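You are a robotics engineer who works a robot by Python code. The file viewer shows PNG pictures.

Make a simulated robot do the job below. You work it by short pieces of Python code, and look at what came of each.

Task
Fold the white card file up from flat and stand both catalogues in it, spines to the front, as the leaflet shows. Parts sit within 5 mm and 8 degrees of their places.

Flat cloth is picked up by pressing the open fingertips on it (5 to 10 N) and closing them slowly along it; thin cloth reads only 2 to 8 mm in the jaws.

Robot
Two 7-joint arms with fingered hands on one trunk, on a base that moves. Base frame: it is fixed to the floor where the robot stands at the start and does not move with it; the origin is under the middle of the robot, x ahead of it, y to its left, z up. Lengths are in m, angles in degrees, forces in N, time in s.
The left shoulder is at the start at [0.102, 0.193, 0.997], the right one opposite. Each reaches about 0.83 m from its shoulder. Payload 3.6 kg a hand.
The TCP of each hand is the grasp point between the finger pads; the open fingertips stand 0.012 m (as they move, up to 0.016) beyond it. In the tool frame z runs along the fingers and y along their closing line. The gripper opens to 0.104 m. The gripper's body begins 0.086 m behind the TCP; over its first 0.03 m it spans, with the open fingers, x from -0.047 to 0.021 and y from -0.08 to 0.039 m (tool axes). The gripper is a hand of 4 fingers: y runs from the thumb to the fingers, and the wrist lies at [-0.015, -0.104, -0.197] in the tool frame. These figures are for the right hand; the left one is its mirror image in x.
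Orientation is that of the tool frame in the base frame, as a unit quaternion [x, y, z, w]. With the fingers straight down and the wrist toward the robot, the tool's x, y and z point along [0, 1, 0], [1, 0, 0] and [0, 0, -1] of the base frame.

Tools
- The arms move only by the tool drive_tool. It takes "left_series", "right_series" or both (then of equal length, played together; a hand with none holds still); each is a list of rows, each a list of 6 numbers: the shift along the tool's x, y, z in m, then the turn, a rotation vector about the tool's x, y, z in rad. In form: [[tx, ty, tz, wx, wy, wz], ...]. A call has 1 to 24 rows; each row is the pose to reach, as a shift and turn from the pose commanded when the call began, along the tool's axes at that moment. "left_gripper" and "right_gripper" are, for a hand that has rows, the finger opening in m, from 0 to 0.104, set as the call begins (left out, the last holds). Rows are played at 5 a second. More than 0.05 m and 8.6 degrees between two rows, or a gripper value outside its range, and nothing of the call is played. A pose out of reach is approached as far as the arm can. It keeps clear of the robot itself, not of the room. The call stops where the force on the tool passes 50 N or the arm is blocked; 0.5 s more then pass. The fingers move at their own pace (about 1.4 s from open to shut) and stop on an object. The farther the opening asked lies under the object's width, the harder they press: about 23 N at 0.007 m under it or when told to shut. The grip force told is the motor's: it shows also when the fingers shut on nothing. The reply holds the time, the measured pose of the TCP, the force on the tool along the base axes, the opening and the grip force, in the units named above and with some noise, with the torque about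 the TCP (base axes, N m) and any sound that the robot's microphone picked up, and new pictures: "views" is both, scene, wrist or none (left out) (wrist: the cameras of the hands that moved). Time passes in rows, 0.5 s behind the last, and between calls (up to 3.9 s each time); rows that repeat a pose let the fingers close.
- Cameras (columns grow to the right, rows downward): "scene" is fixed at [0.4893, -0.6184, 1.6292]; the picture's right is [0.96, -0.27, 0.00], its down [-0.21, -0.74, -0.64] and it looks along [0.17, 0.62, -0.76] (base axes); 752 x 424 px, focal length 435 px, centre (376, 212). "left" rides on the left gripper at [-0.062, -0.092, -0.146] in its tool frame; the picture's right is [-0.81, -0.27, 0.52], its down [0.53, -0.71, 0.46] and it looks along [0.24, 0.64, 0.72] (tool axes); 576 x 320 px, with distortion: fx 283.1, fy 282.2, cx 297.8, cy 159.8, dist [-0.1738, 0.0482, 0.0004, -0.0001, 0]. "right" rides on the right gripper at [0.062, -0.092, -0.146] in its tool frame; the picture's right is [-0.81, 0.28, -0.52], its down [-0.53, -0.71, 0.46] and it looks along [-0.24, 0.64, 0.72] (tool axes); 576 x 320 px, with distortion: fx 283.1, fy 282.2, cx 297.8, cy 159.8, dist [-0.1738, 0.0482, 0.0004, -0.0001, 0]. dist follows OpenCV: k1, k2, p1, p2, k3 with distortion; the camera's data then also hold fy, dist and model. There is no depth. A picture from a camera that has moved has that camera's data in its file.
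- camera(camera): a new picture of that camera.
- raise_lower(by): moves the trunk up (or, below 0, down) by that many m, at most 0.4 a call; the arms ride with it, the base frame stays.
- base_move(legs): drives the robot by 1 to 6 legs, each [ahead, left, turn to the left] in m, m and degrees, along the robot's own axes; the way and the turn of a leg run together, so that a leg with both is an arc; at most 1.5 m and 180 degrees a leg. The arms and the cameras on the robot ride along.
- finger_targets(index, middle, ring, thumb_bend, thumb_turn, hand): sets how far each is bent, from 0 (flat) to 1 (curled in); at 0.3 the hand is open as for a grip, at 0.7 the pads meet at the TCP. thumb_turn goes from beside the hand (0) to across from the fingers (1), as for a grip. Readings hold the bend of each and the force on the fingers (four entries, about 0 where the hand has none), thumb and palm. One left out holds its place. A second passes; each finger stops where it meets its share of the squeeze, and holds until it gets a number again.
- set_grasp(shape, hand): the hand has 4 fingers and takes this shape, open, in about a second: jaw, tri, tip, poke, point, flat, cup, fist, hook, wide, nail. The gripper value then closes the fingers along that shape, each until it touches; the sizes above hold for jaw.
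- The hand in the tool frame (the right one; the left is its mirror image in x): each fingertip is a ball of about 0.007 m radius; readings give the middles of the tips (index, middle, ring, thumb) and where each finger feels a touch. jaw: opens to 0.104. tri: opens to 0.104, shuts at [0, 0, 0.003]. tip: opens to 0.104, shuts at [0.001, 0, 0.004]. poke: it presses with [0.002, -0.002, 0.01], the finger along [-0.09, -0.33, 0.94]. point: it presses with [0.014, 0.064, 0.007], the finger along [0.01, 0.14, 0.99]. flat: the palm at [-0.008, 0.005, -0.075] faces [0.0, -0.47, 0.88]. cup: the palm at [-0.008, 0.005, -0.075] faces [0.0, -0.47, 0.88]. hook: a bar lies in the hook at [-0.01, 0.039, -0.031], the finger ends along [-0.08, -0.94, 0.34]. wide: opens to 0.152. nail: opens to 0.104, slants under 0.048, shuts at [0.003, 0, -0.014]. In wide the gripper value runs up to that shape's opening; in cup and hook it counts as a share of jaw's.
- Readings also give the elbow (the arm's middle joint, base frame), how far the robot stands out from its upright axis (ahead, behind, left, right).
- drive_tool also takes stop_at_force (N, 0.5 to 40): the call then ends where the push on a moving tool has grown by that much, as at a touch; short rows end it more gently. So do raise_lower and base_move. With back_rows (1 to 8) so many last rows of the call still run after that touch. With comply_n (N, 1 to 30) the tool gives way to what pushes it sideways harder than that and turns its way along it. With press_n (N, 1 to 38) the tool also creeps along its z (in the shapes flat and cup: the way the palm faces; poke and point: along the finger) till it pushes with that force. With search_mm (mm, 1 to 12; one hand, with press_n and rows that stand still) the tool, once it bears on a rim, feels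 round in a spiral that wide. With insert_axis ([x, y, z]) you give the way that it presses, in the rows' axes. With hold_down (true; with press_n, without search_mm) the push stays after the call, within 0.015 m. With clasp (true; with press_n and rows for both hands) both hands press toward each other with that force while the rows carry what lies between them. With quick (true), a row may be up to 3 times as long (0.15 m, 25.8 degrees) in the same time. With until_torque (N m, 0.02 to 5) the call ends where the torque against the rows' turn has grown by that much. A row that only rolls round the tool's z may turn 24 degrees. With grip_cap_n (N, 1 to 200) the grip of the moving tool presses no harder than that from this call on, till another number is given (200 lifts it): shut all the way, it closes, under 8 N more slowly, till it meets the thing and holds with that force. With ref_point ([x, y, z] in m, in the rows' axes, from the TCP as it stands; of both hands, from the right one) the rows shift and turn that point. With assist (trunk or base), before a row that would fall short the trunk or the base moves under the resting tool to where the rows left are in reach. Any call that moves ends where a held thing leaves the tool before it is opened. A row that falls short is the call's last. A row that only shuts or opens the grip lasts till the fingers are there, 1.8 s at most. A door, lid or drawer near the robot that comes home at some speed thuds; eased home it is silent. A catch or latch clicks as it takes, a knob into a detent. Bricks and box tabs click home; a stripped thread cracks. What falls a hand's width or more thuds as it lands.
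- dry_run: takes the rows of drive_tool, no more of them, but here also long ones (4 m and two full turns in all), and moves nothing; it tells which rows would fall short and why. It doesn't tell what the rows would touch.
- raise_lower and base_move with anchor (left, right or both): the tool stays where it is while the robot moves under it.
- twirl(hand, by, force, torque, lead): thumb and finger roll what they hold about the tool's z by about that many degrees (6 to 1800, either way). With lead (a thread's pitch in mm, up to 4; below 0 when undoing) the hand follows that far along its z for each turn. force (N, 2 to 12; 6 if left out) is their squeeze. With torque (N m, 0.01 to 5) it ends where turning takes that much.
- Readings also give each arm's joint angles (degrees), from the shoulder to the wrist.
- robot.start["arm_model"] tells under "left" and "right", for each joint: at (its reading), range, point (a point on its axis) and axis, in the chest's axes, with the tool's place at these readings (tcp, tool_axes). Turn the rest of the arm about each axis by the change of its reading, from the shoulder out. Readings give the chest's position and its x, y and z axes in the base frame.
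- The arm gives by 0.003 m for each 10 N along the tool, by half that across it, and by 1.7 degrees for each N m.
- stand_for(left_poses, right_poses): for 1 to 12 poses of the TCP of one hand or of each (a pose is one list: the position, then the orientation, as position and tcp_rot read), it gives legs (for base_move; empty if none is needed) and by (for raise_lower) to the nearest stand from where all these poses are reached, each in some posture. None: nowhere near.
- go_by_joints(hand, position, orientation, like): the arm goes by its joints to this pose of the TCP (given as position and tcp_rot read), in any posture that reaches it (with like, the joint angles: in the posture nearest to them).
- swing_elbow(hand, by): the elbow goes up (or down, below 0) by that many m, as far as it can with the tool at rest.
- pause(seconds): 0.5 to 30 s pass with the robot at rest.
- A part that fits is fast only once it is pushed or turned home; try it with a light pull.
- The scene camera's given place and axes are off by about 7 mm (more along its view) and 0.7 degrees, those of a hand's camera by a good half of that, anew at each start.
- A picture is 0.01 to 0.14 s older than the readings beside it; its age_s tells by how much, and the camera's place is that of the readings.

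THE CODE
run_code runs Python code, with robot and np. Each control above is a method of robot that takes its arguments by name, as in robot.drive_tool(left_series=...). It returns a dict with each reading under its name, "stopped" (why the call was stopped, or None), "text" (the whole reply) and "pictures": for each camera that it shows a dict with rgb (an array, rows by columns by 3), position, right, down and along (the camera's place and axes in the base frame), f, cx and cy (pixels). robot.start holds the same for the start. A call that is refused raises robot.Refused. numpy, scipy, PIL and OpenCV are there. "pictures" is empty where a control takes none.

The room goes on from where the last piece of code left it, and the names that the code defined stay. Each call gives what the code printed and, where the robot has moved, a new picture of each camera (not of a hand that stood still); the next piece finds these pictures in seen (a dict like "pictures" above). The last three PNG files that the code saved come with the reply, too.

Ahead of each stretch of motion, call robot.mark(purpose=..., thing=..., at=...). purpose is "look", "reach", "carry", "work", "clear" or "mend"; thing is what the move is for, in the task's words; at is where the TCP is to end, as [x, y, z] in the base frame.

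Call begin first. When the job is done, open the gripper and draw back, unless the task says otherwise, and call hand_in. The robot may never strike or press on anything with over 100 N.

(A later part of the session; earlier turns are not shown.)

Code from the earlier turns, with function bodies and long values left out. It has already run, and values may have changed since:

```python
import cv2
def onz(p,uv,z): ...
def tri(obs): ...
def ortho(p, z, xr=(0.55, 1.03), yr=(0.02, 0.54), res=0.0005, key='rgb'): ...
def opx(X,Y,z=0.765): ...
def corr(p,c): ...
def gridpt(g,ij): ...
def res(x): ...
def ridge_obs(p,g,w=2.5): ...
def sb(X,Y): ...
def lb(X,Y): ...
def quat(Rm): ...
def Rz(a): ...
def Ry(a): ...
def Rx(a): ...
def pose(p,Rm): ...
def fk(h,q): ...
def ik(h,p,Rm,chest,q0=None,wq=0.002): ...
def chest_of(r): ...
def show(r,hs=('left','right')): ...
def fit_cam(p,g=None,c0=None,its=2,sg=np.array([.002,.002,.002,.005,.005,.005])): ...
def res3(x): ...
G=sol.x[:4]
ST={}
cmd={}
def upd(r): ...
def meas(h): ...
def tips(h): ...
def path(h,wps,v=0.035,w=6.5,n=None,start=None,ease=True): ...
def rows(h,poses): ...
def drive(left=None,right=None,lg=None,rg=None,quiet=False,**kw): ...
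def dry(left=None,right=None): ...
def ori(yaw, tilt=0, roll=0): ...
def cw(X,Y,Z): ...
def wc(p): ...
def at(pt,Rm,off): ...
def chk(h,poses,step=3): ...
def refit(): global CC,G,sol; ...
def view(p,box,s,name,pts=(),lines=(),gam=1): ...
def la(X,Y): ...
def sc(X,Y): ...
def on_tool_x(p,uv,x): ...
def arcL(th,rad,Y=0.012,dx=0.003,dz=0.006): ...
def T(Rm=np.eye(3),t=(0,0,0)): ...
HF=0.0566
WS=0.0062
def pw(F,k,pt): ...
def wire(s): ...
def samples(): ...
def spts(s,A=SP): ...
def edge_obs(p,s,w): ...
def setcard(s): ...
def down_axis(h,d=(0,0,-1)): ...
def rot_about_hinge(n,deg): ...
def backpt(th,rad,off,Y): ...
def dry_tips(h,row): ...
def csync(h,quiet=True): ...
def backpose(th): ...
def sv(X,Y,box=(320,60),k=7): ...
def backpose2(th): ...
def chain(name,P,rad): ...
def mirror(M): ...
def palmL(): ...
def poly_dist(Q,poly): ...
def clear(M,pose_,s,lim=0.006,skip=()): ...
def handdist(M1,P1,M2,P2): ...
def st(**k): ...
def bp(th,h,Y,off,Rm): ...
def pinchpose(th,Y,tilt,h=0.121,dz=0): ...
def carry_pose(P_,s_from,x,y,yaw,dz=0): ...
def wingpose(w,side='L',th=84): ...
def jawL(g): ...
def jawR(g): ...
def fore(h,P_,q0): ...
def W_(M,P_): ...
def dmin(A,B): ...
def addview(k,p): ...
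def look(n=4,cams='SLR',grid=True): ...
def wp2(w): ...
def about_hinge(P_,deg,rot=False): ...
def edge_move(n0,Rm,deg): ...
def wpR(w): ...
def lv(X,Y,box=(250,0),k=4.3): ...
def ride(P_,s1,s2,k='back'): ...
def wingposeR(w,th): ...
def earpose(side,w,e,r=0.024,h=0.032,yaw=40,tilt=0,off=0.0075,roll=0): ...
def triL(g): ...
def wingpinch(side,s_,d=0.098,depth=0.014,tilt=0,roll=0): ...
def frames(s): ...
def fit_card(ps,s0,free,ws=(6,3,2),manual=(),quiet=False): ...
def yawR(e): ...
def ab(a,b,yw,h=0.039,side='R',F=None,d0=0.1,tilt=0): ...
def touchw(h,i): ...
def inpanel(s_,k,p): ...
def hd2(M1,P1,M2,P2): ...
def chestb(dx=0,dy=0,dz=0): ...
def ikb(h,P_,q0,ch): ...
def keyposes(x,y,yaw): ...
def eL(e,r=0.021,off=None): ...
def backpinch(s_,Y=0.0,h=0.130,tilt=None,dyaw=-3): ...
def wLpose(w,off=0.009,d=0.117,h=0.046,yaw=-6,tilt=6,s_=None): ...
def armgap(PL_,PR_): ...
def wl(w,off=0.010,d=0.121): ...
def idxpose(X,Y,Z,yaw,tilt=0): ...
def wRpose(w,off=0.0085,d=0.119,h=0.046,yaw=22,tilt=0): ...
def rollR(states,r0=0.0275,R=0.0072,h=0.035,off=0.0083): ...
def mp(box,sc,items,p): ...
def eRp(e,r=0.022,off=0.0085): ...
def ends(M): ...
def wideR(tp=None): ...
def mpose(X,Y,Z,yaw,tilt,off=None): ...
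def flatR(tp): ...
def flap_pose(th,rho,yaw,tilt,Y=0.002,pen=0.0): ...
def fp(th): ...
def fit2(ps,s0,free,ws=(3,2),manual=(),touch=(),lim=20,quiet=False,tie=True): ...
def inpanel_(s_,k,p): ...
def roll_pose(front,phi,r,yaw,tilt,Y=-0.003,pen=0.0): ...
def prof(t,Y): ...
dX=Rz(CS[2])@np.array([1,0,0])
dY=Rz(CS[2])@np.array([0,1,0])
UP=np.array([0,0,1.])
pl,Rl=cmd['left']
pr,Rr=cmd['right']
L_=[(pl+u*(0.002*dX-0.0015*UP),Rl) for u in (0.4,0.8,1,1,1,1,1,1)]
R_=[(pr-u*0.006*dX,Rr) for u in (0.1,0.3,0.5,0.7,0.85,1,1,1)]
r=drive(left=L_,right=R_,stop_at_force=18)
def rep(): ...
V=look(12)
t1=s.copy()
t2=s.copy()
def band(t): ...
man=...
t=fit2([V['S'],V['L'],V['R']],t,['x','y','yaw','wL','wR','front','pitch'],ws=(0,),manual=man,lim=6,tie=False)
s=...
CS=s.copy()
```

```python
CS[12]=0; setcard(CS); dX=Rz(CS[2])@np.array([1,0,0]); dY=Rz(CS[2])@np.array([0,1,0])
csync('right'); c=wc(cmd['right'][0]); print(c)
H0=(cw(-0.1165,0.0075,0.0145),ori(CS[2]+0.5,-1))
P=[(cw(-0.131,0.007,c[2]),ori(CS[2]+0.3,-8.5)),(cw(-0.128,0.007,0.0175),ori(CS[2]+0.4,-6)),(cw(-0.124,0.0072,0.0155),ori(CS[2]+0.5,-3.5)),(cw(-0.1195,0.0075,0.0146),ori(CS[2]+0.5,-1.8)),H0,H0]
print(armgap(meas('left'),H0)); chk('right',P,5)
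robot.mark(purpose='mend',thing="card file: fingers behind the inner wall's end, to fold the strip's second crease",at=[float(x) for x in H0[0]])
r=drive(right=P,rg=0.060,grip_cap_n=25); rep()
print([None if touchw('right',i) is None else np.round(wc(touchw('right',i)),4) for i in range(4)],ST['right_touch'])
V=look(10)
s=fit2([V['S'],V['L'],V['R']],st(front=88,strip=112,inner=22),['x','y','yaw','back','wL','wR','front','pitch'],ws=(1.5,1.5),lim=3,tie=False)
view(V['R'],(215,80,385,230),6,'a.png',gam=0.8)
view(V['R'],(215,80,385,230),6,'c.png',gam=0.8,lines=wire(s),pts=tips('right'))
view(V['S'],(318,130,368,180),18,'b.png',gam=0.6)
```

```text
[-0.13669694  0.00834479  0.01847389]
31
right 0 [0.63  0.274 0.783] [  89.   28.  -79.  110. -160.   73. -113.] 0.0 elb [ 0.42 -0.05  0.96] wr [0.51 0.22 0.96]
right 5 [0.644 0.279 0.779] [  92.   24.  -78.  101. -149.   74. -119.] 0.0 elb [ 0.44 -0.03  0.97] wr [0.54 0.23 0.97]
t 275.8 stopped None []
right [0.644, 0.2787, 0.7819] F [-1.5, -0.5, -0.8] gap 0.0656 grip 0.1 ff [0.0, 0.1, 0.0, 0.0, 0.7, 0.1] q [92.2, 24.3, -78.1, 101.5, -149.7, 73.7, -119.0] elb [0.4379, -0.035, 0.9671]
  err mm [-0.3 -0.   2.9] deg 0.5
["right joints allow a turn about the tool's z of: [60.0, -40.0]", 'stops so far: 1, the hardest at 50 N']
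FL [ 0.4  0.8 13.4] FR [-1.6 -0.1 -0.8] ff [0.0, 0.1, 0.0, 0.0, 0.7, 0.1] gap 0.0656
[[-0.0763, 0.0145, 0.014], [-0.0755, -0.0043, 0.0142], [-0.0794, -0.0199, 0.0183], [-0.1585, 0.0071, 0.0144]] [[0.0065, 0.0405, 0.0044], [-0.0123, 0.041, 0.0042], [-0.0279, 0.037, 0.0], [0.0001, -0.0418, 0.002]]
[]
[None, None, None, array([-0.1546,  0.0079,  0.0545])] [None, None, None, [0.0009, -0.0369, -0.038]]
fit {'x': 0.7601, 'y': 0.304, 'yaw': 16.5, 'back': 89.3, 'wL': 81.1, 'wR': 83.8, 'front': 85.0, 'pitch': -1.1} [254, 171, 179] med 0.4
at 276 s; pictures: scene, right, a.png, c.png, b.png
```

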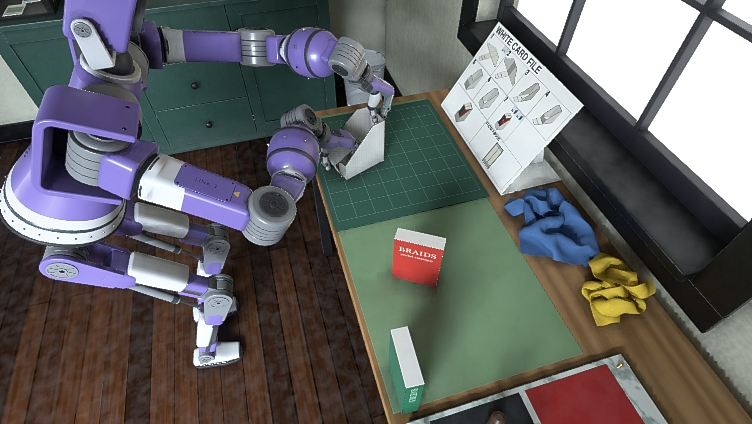

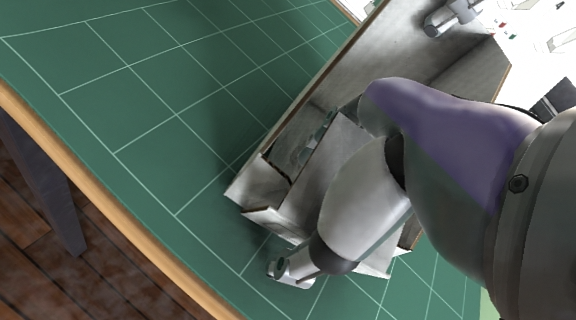

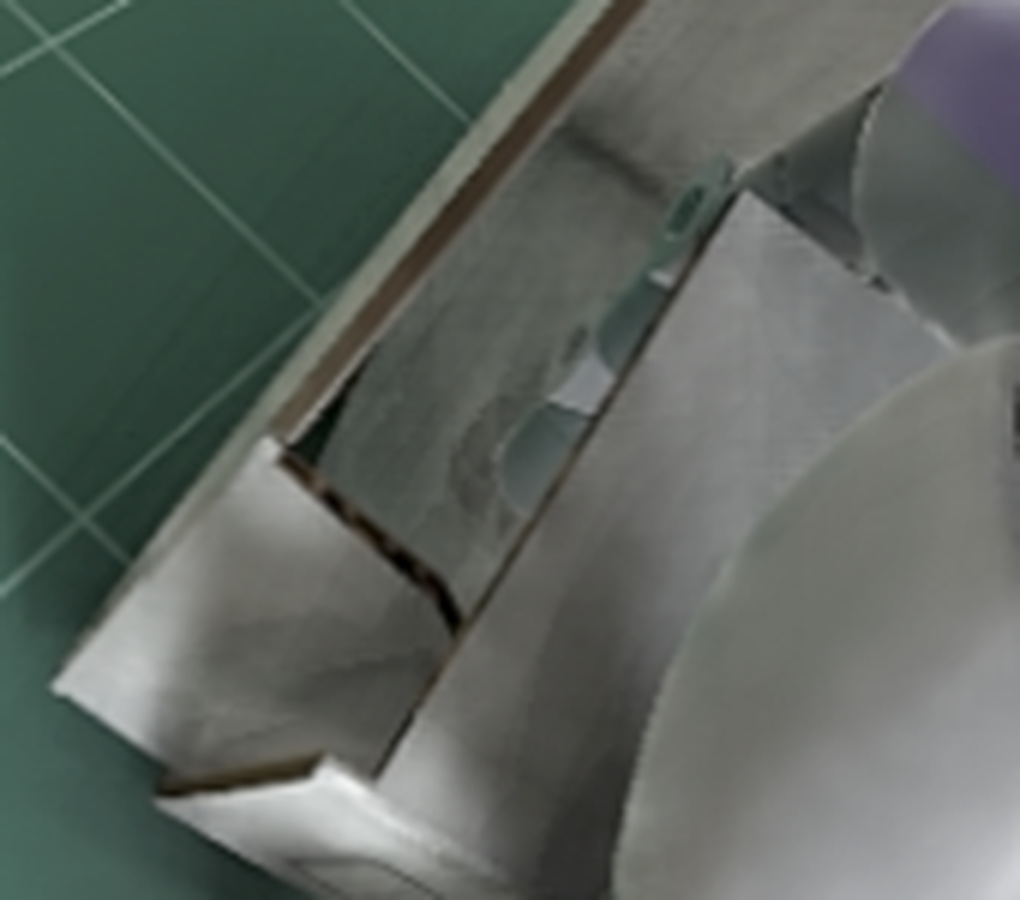

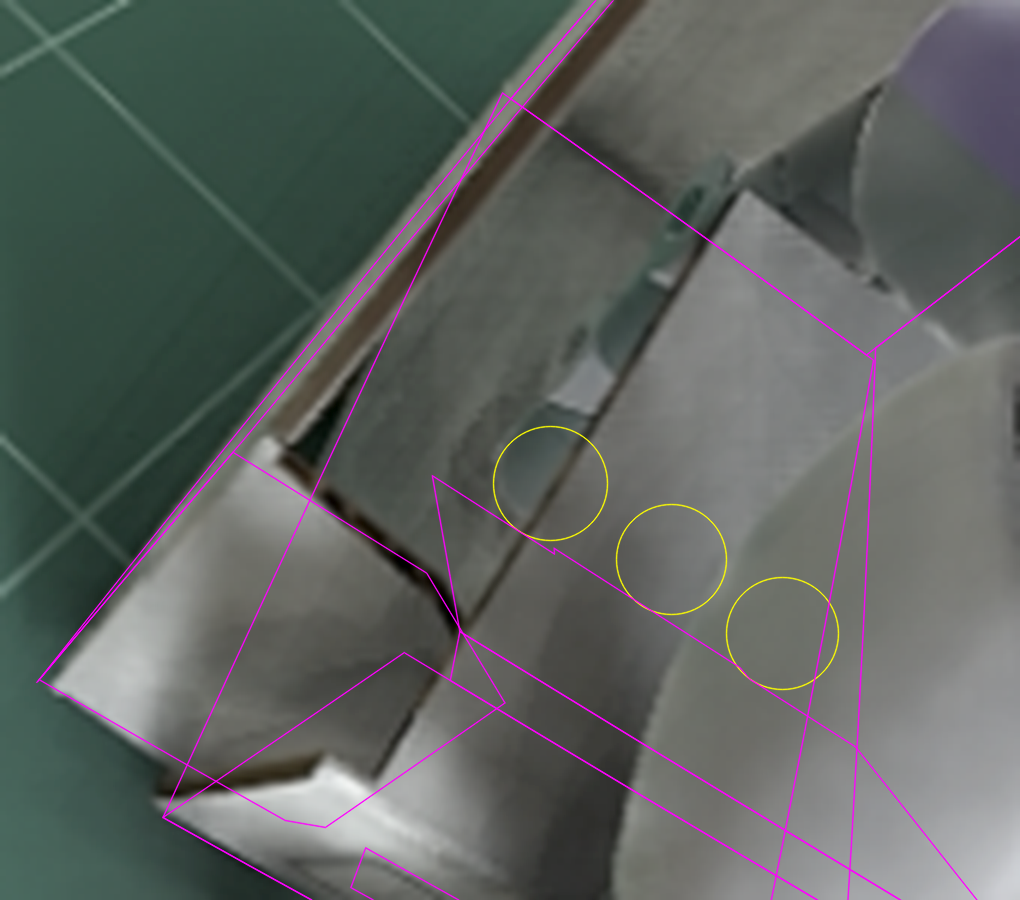

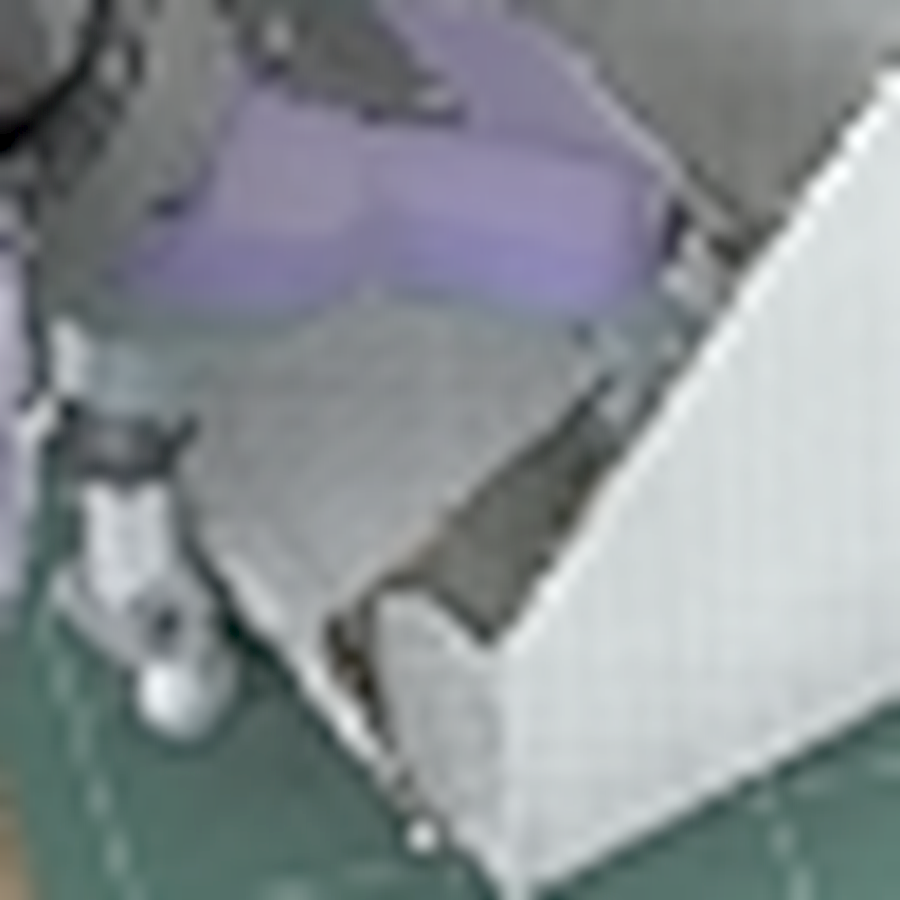

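```python
man=mp((215,80),6,[('front',(-HF,0.0384,0),(323,760)),('front',(0,0.0384,-0.001),(155,800)),('inner',(-0.0526,0.0315,-0.001),(745,188)),('inner',(-0.0526,0.0145,-0.001),(882,288)),('inner',(0,0.034,-0.001),(378,778)),('wL',(0.0539,0.1317,0),(272,435)),('wL',(0.0023,0.1317,-0.001),(52,686))],V['R'])+mp((318,130),18,[('front',(-HF,-0.0384,0),(305,665))],V['S'])
t=st(front=69,strip=80,inner=16,x=0.7595,y=0.303,back=89.5)
t=fit2([V['S'],V['L'],V['R']],t,['x','y','yaw','wL','front','strip','inner','back'],ws=(0,),manual=man,lim=25,tie=False)
s=fit2([V['S'],V['L'],V['R']],t,['x','y','yaw','back','wL','wR','front','strip','inner'],ws=(1.5,1.5),manual=man,lim=5,tie=False)
view(V['R'],(215,80,425,290),5,'c.png',gam=0.8,lines=wire(s),pts=tips('right'))
view(V['S'],(318,130,368,180),18,'b.png',gam=0.6,lines=wire(s))
F=frames(s); print('edge',np.round(wc(pw(F,'inner',(-0.0556,0,0))),4)); t=s.copy(); t[8]=88; print('edge upright',np.round(wc(pw(frames(t),'inner',(-0.0556,0,0))),4))
```

```text
fit {'x': 0.76, 'y': 0.3104, 'yaw': 17.6, 'wL': 83.6, 'front': 67.9, 'strip': 55.0, 'inner': 29.8, 'back': 89.7} [0, 0, 0] med 1.87
fit {'x': 0.7597, 'y': 0.3042, 'yaw': 15.9, 'back': 90.0, 'wL': 82.0, 'wR': 82.8, 'front': 69.5, 'strip': 60.0, 'inner': 26.8} [249, 149, 209] med 0.4
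edge [-0.0979  0.0005  0.081 ]
edge upright [-0.0743  0.0007  0.0657]
at 276 s; pictures: c.png, b.png
```

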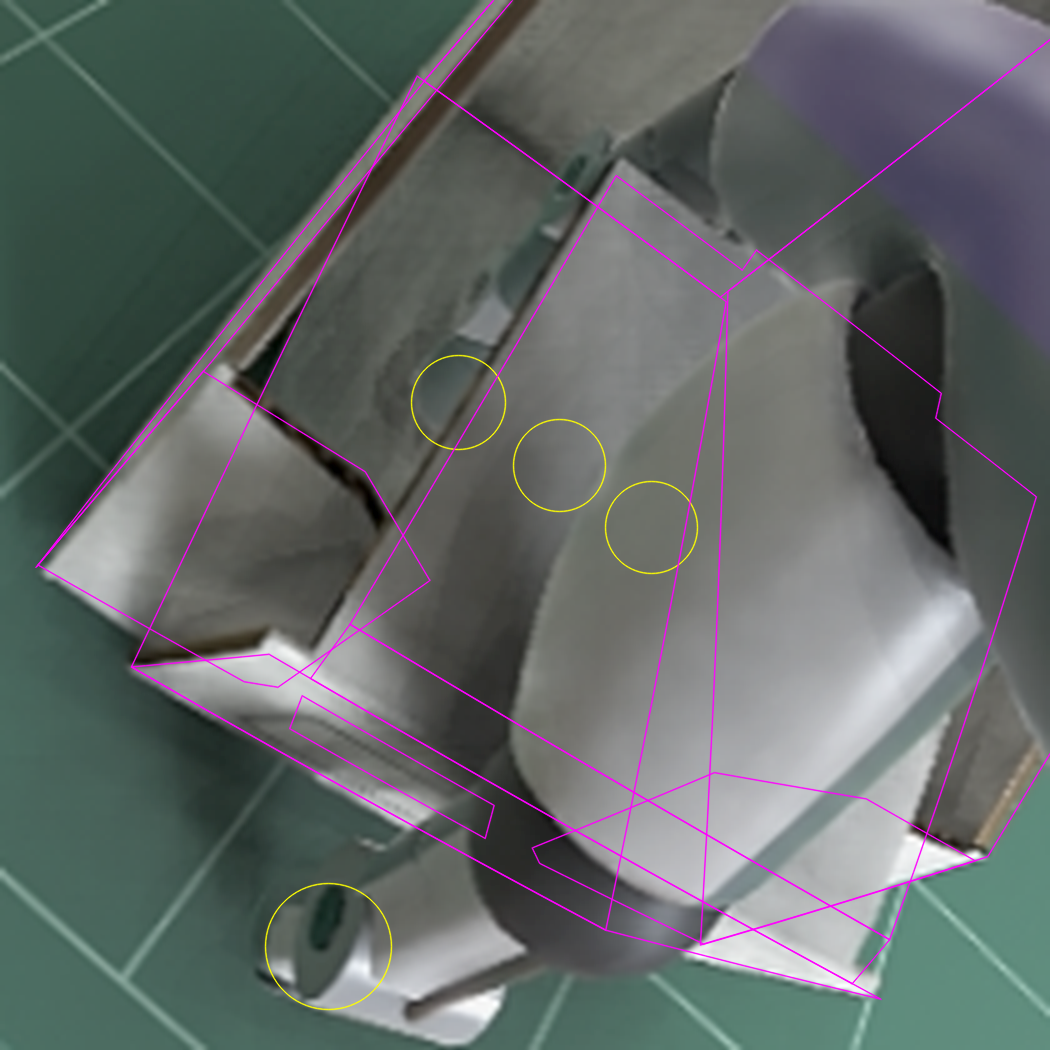

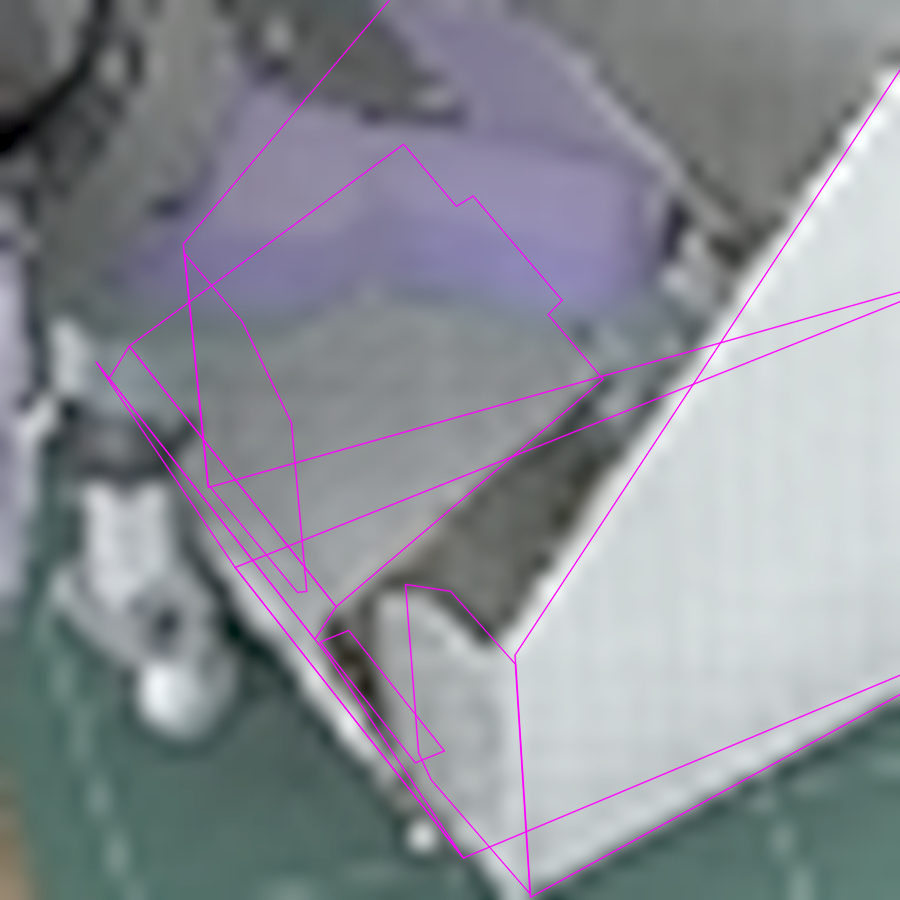

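```python
CS=s.copy(); CS[9:11]=(78,8); CS[2]=15.7; CS[1]=0.3038; setcard(CS); dX=Rz(CS[2])@np.array([1,0,0]); dY=Rz(CS[2])@np.array([0,1,0])
csync('right')
H1=(cw(-0.101,0.0075,0.053),ori(CS[2]+2,-12))
P=path('right',[(cw(-0.110,0.0075,0.036),ori(CS[2]+1.5,-7)),H1],n=6)
print([armgap(meas('left'),p) for p in P],hd2(jawR(0.074),H1,triL(0.003),meas('left')),clear(jawR(0.074),H1,st(front=88))); chk('right',P,5)
robot.mark(purpose='mend',thing="card file: fingers to the inner wall's end edge",at=[float(x) for x in H1[0]])
r=drive(right=P,rg=0.074); rep()
V=look(10)
s=fit2([V['S'],V['L'],V['R']],st(front=88),['x','y','yaw','back','wL','wR','front','strip'],ws=(2,1.5),lim=8,tie=False)
view(V['R'],(190,70,400,260),5,'a.png',gam=0.8)
view(V['R'],(190,70,400,260),5,'c.png',gam=0.8,lines=wire(s),pts=tips('right'))
view(V['S'],(318,125,373,180),17,'b.png',gam=0.6,lines=wire(s))
```

```text
[31, 32, 33, 34, 35, 35] (31, 'mid1', 'th2') {'th2-front': -0.2, 'th2-strip': 5.8}
right 0 [0.646 0.279 0.785] [  92.   25.  -78.  102. -150.   73. -119.] 0.0 elb [ 0.44 -0.04  0.97] wr [0.54 0.23 0.98]
right 5 [0.66  0.284 0.817] [  92.   27.  -77.  107. -158.   71. -117.] 0.0 elb [ 0.43 -0.05  0.97] wr [0.53 0.23 0.99]
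t 277.5 stopped None []
right [0.6604, 0.2822, 0.818] F [-1.6, -0.2, -1.5] gap 0.0728 grip 0.1 ff [0.1, 0.1, 0.0, 0.0, 1.8, 0.1] q [91.8, 26.6, -76.6, 107.0, -158.7, 71.3, -117.1] elb [0.4348, -0.0476, 0.971]
  err mm [ 0.  -1.5  0.5] deg 0.3
["right joints allow a turn about the tool's z of: [60.0, -40.0]", 'stops so far: 1, the hardest at 50 N']
FL [ 2.  -0.2 13.8] FR [-1.6  0.2 -1.5] ff [0.1, 0.1, 0.0, 0.0, 1.8, 0.1] gap 0.0728
[[-0.0577, 0.0134, 0.059], [-0.0571, -0.004, 0.0582], [-0.0561, -0.0205, 0.0631], [-0.1476, 0.0045, 0.0412]] [[0.006, 0.0441, 0.0037], [-0.0115, 0.044, 0.0046], [-0.028, 0.0455, -0.0001], [-0.0001, -0.0478, 0.0024]]
[]
fit {'x': 0.7598, 'y': 0.3033, 'yaw': 15.7, 'back': 90.1, 'wL': 82.2, 'wR': 83.6, 'front': 80.0, 'strip': 78.0} [297, 168, 192] med 0.27
at 277 s; pictures: scene, right, a.png, c.png, b.png
```

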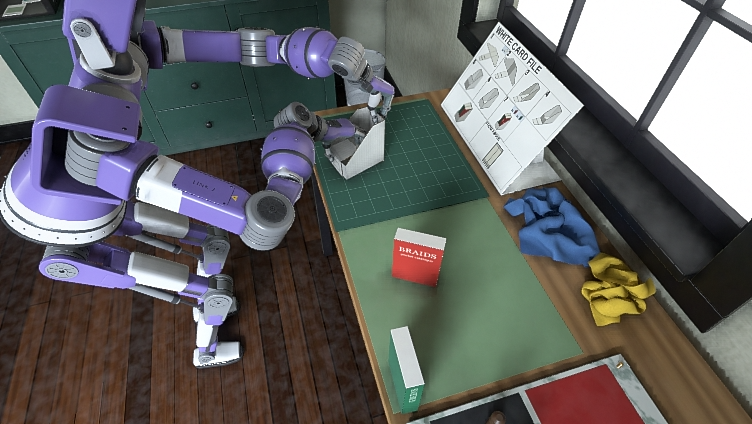

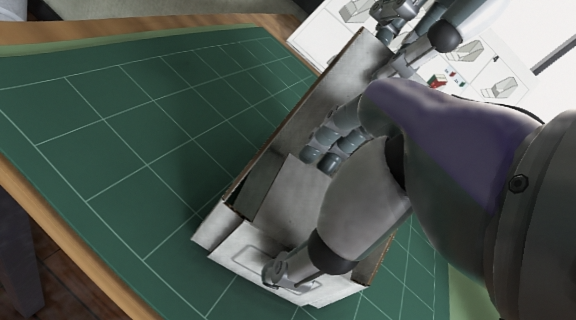

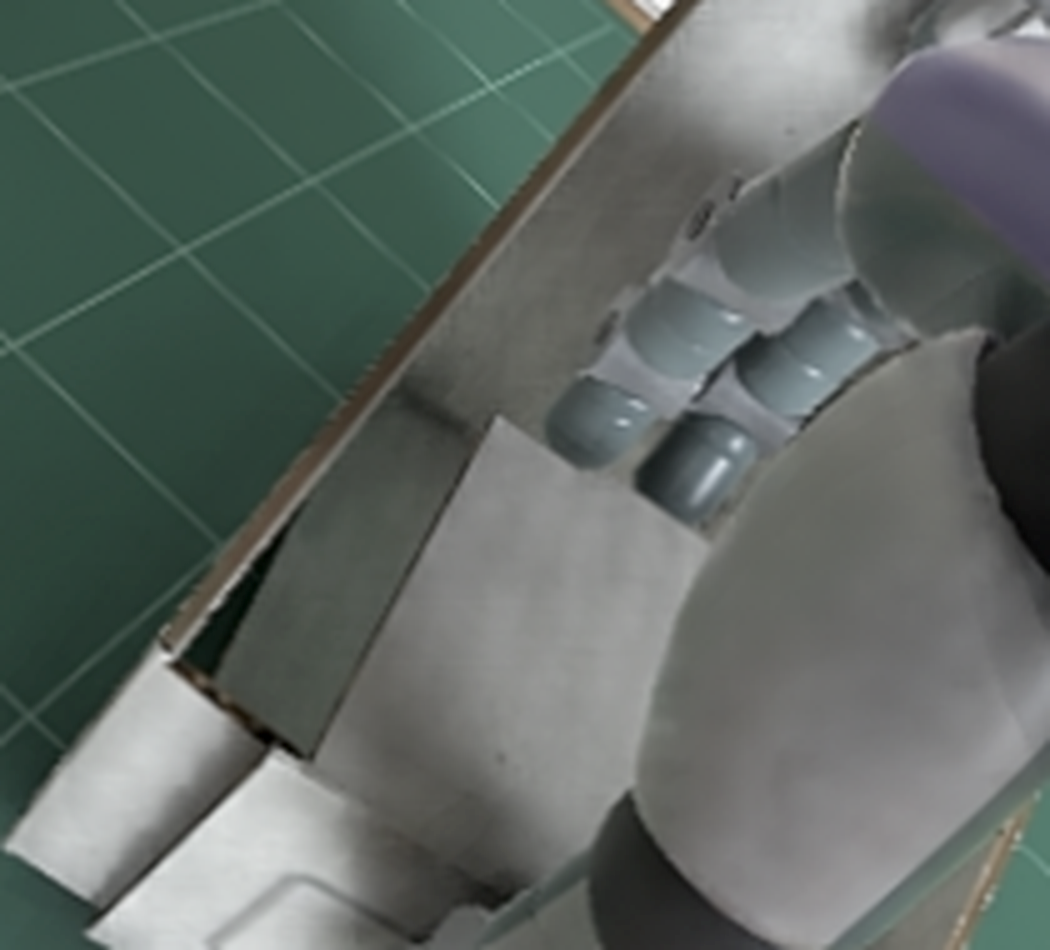

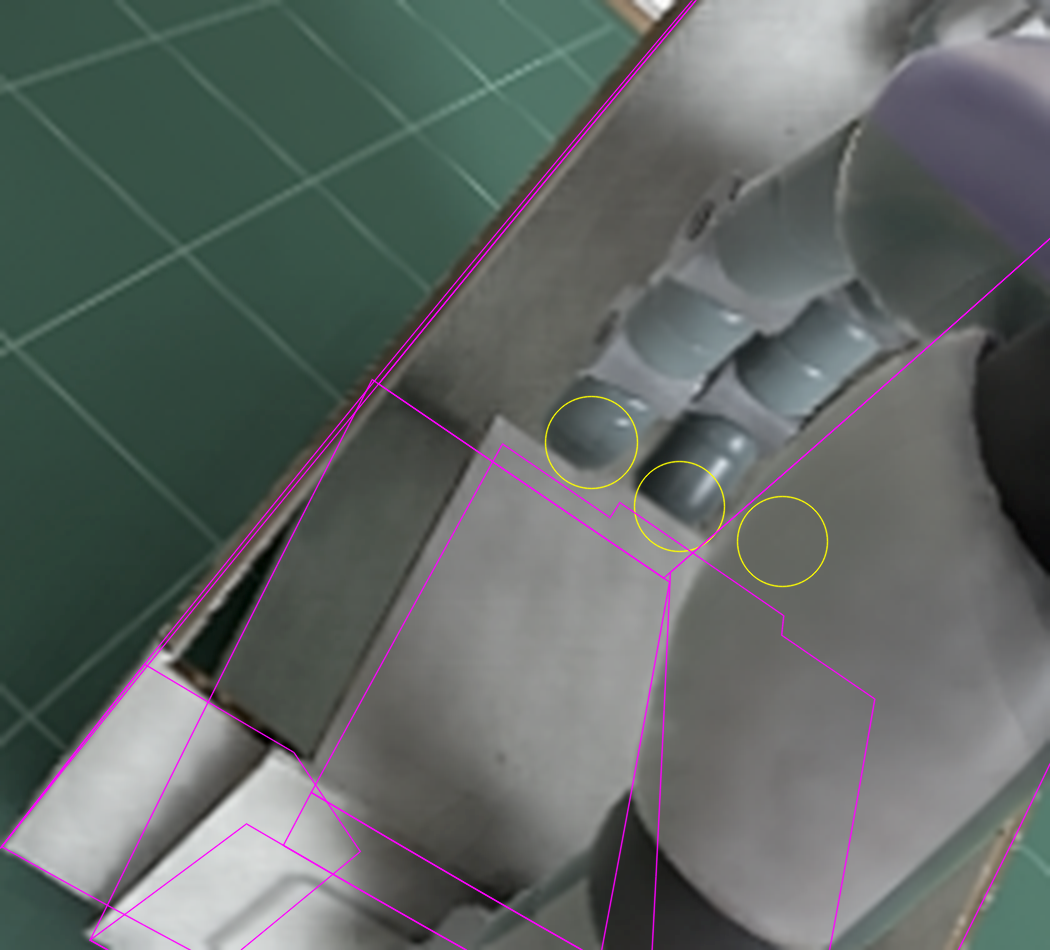

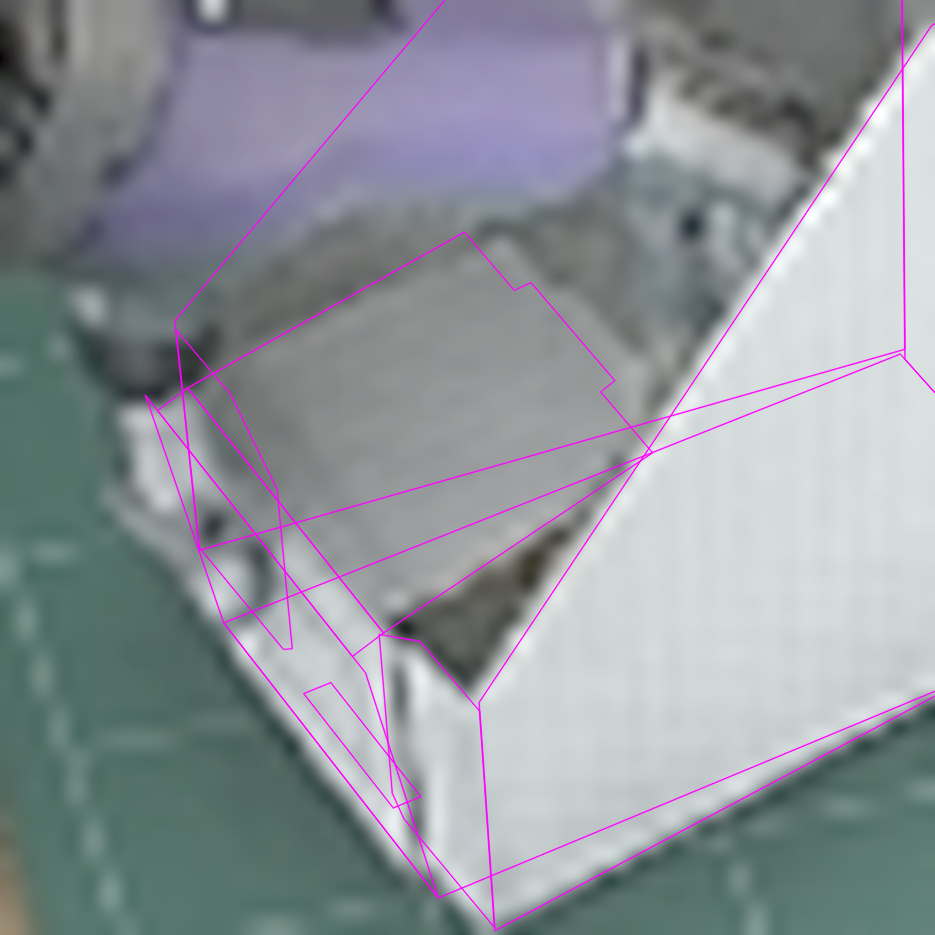

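```python
man=mp((190,70),5,[('front',(-HF-0.001,0.0384,-0.001),(273,748)),('front',(0,0.0384,-0.001),(87,934)),('inner',(-0.0526,0.0315,-0.001),(498,416)),('wL',(0.0023,0.1317,-0.001),(5,849))],V['R'])+mp((318,125),17,[('inner',(-0.0526,0.0315,-0.001),(497,238))],V['S'])
t=s.copy(); t[8:11]=(86,80,6)
t=fit2([V['S'],V['L'],V['R']],t,['front','strip'],ws=(0,),manual=man,lim=25,tie=False)
print('edge',np.round(wc(pw(frames(t),'inner',(-0.0556,0,0))),4))
def ray(p,uv):
    return onz(p,uv,0.80),onz(p,uv,0.86)
def onY(p,uv,Y):
    a,b=[np.ravel(x) for x in ray(p,uv)]; a,b=wc(a),wc(b); return a+(b-a)*(Y-a[1])/(b[1]-a[1])
print('R on Y',np.round(onY(V['R'],(190+498/5,70+416/5),0.0315),4),'S on Y',np.round(onY(V['S'],(318+497/17,125+238/17),0.0315),4))
for z in (0.055,0.06,0.065,0.07): print(z,np.round(wc(np.ravel(onz(V['R'],(190+498/5,70+416/5),G[2]+z))),4),np.round(wc(np.ravel(onz(V['S'],(318+497/17,125+238/17),G[2]+z))),4))
view(V['R'],(190,70,400,260),5,'c.png',gam=0.8,lines=wire(t),pts=tips('right'))
view(V['S'],(318,125,373,180),17,'b.png',gam=0.6,lines=wire(t))
view(V['L'],(150,150,550,320),3,'a.png',gam=0.7,lines=wire(t))
s=t
```

```text
fit {'front': 89.6, 'strip': 76.7} [0, 0, 0] med 1.43
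edge [-0.0736 -0.0006  0.0663]
Traceback (most recent call last):
  File "code169", line 7, in ray
    return onz(p,uv,0.80),onz(p,uv,0.86)
           ~~~^^^^^^^^^^^
  File "code2", line 26, in onz
    d=ray(p,uv); t=(z-p['position'][2])/d[:,2]; return p['position']+d*t[:,None]
  File "code169", line 7, in ray
    return onz(p,uv,0.80),onz(p,uv,0.86)
           ~~~^^^^^^^^^^^
  File "code2", line 26, in onz
    d=ray(p,uv); t=(z-p['position'][2])/d[:,2]; return p['position']+d*t[:,None]
RecursionError: maximum recursion depth exceeded
at 277 s; pictures: none, as the robot has not moved
```

```python
def ray(p,uv):
    uv=np.array(uv,float).reshape(-1,2)
    if 'dist' in p:
        K=np.array([[p['f'],0,p['cx']],[0,p['fy'],p['cy']],[0,0,1]])
        n=cv2.undistortPointsIter(uv.reshape(-1,1,2),K,np.array(p['dist']),None,None,(3,100,1e-9)).reshape(-1,2)
    else:
        n=(uv-[p['cx'],p['cy']])/p['f']
    d=n[:,:1]*p['right']+n[:,1:]*p['down']+p['along']
    return d/np.linalg.norm(d,axis=1,keepdims=True)
uR=np.array([190+498/5,70+416/5]); uS=np.array([318+497/17,125+238/17])
X,res=tri([(V['R'],uR),(V['S'],uS)]); print(np.round(wc(X),4),res)
for z in (0.055,0.06,0.065,0.07): print(z,np.round(wc(onz(V['R'],uR,G[2]+z)[0]),4),np.round(wc(onz(V['S'],uS,G[2]+z)[0]),4))
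view(V['R'],(190,70,400,260),5,'c.png',gam=0.8,lines=wire(t),pts=tips('right'))
view(V['S'],(318,125,373,180),17,'b.png',gam=0.6,lines=wire(t))
s=t.copy()
```

```text
[-0.0806  0.0315  0.0684] [array([-0.4,  1.8]), array([ 0.1, -0.4])]
0.055 [-0.0603  0.0274  0.055 ] [-0.0748  0.0443  0.055 ]
0.06 [-0.0672  0.029   0.06  ] [-0.0774  0.039   0.06  ]
0.065 [-0.074   0.0305  0.065 ] [-0.0801  0.0337  0.065 ]
0.07 [-0.0809  0.0321  0.07  ] [-0.0827  0.0284  0.07  ]
at 277 s; pictures: c.png, b.png
```

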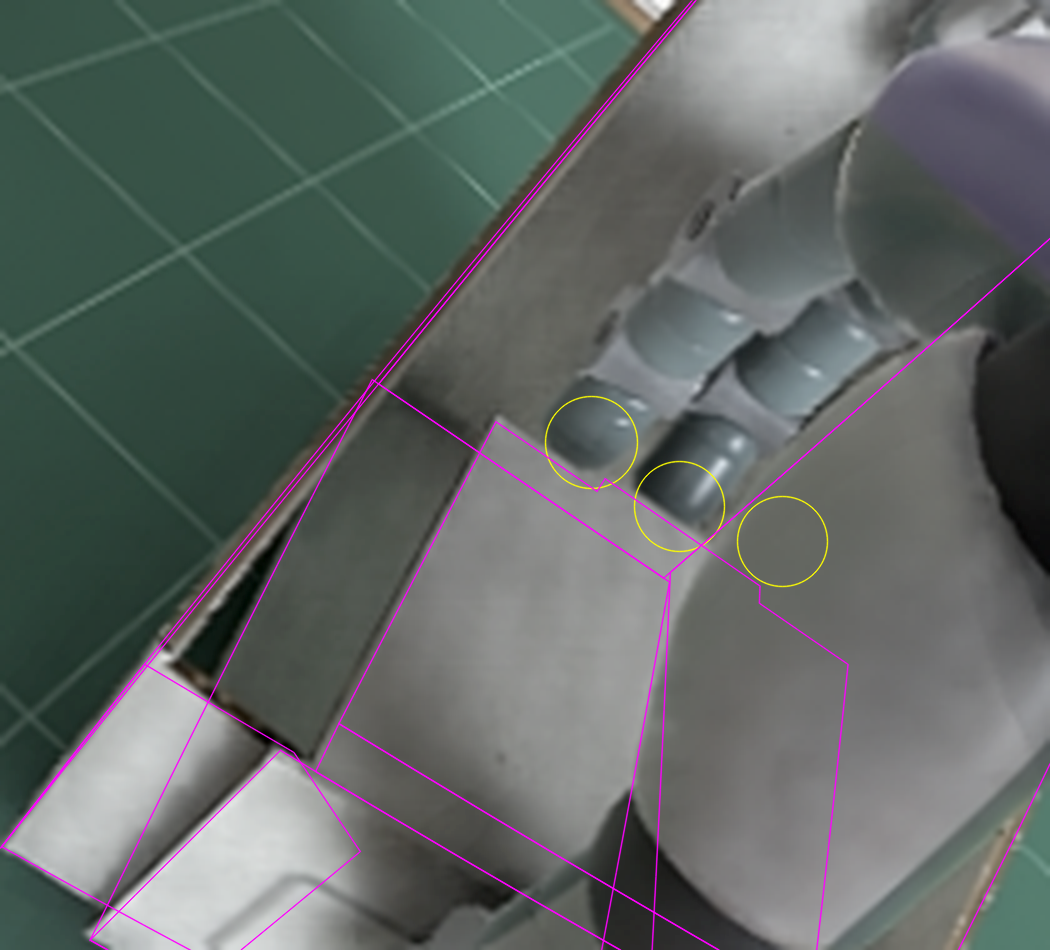

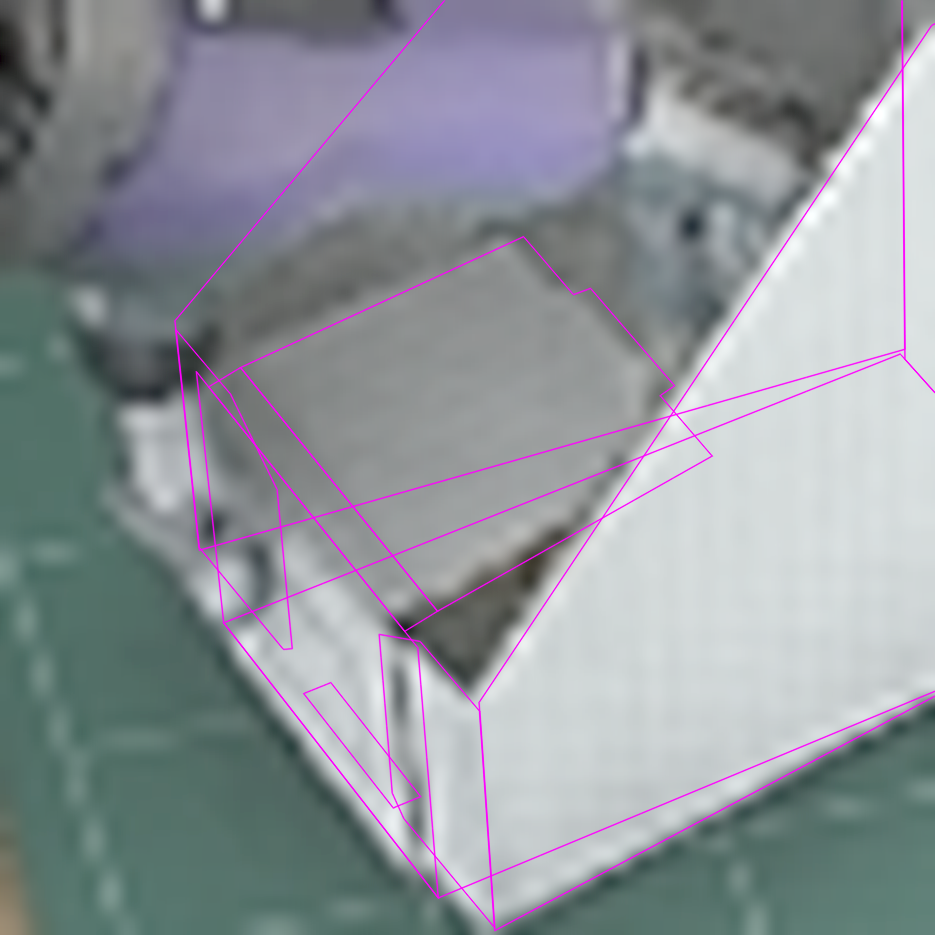

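```python
CS=s.copy(); setcard(CS); csync('right'); print(np.round(wc(cmd['right'][0]),4))
B0=(cw(-0.1035,0.0080,0.0565),ori(CS[2]+1.5,-12)); B1=(cw(-0.1078,0.0080,0.033),ori(CS[2]+1,-4))
P=[B0]*4+path('right',[B1],n=7,start=B0)
print(armgap(meas('left'),B0),armgap(meas('left'),B1))
robot.mark(purpose='mend',thing="card file: fold the strip's second crease",at=[float(x) for x in B1[0]])
r=drive(right=P,rg=0.0,grip_cap_n=14); rep()
print([None if touchw('right',i) is None else np.round(wc(touchw('right',i)),4) for i in range(4)],ST['right_touch'])
V=look(10)
view(V['R'],(200,70,410,260),5,'a.png',gam=0.8)
view(V['S'],(318,125,373,180),17,'b.png',gam=0.6)
```

```text
[-0.1012  0.0082  0.0526]
35 25
t 280.2 stopped None []
right [0.6534, 0.2826, 0.7996] F [-1.4, -1.0, 1.9] gap 0.0374 grip 12.0 ff [1.1, 0.0, 0.0, 0.0, 2.5, 0.1] q [92.7, 24.6, -76.6, 102.5, -150.8, 73.3, -120.0] elb [0.4394, -0.0352, 0.9696]
  err mm [-0.5  0.9  2.1] deg 0.3
["right joints allow a turn about the tool's z of: [50.0, -40.0]", 'stops so far: 1, the hardest at 50 N']
FL [ 0.8  0.6 13.1] FR [-1.6 -0.6  1.9] ff [1.1, 0.0, 0.0, 0.0, 2.5, 0.1] gap 0.0374
[[-0.0982, 0.0151, 0.0323], [-0.1024, -0.0024, 0.0314], [-0.1031, -0.0195, 0.0349], [-0.157, 0.0084, 0.0298]] [[0.006, 0.0097, 0.0035], [-0.0115, 0.0052, 0.0041], [-0.0285, 0.0044, 0.0005], [0.0003, -0.0492, 0.0017]]
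[]
[array([-0.0906,  0.0152,  0.0749]), None, None, array([-0.1524,  0.009 ,  0.0528])] [[0.0059, 0.0205, -0.0384], None, None, [0.0008, -0.0429, -0.0209]]
at 281 s; pictures: scene, right, a.png, b.png
```

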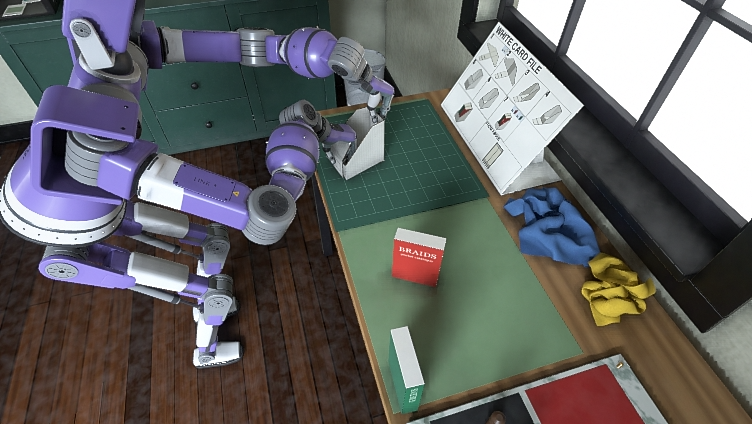

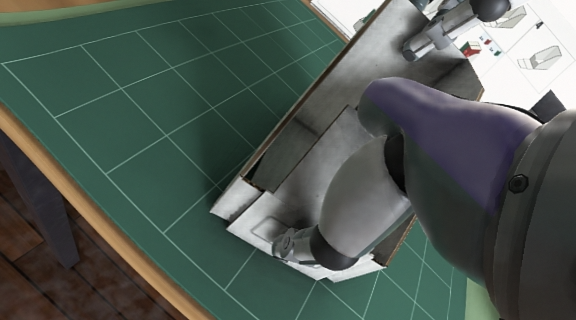

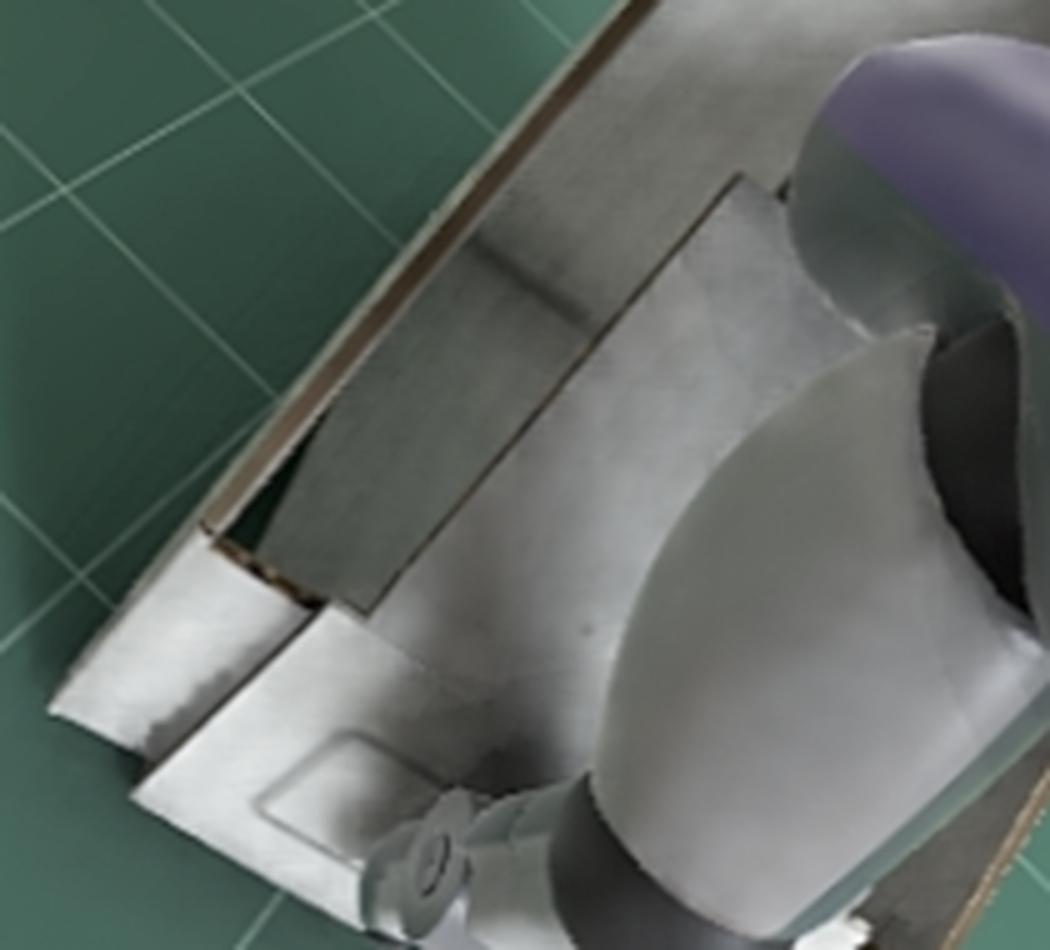

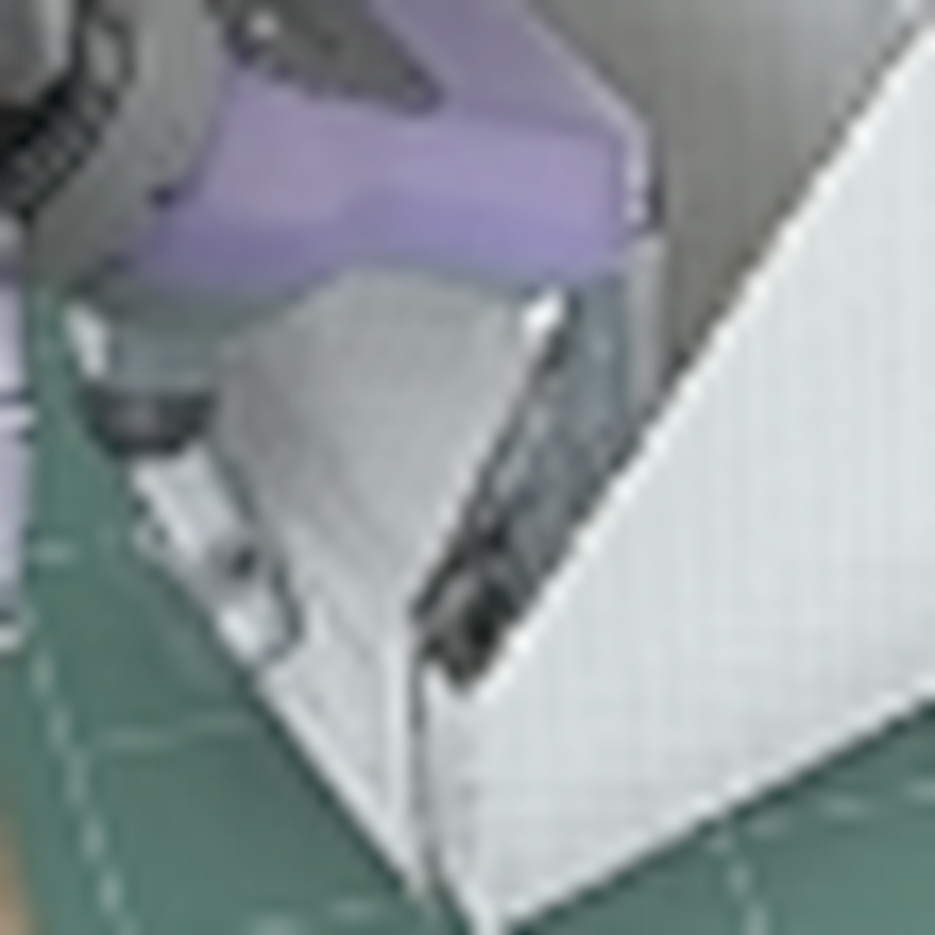

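```python
csync('right')
U1=(cw(-0.118,0.008,0.040),ori(CS[2]+2,-5)); U2=(cw(-0.130,0.0075,0.066),ori(CS[2]+4,-9)); U3=(cw(-0.139,0.006,0.089),ori(CS[2]+5,-10))
P=[cmd['right']]*2+path('right',[U1,U2,U3],n=7)
t=st(front=69,strip=77,inner=6)
print([armgap(meas('left'),p) for p in P],[hd2(jawR(0.104),p,triL(0.003),meas('left'))[0] for p in P]); print([clear(jawR(0.104),p,t) for p in P[3:]]); chk('right',P,4)
```

```text
[26, 26, 30, 34, 37, 41, 43, 44, 43] [47, 47, 48, 48, 46, 43, 43, 44, 46]
[{}, {}, {}, {}, {}, {}]
right 0 [0.651 0.281 0.799] [  93.   24.  -77.  103. -151.   74. -120.] 0.0 elb [ 0.44 -0.04  0.97] wr [0.54 0.23 0.99]
right 4 [0.637 0.277 0.82 ] [  93.   28.  -76.  110. -153.   74. -119.] 0.0 elb [ 0.43 -0.05  0.97] wr [0.52 0.22 1.  ]
right 8 [0.624 0.271 0.853] [  95.   31.  -75.  117. -152.   77. -119.] 0.0 elb [ 0.43 -0.07  0.99] wr [0.5  0.21 1.03]
at 281 s; pictures: scene
```

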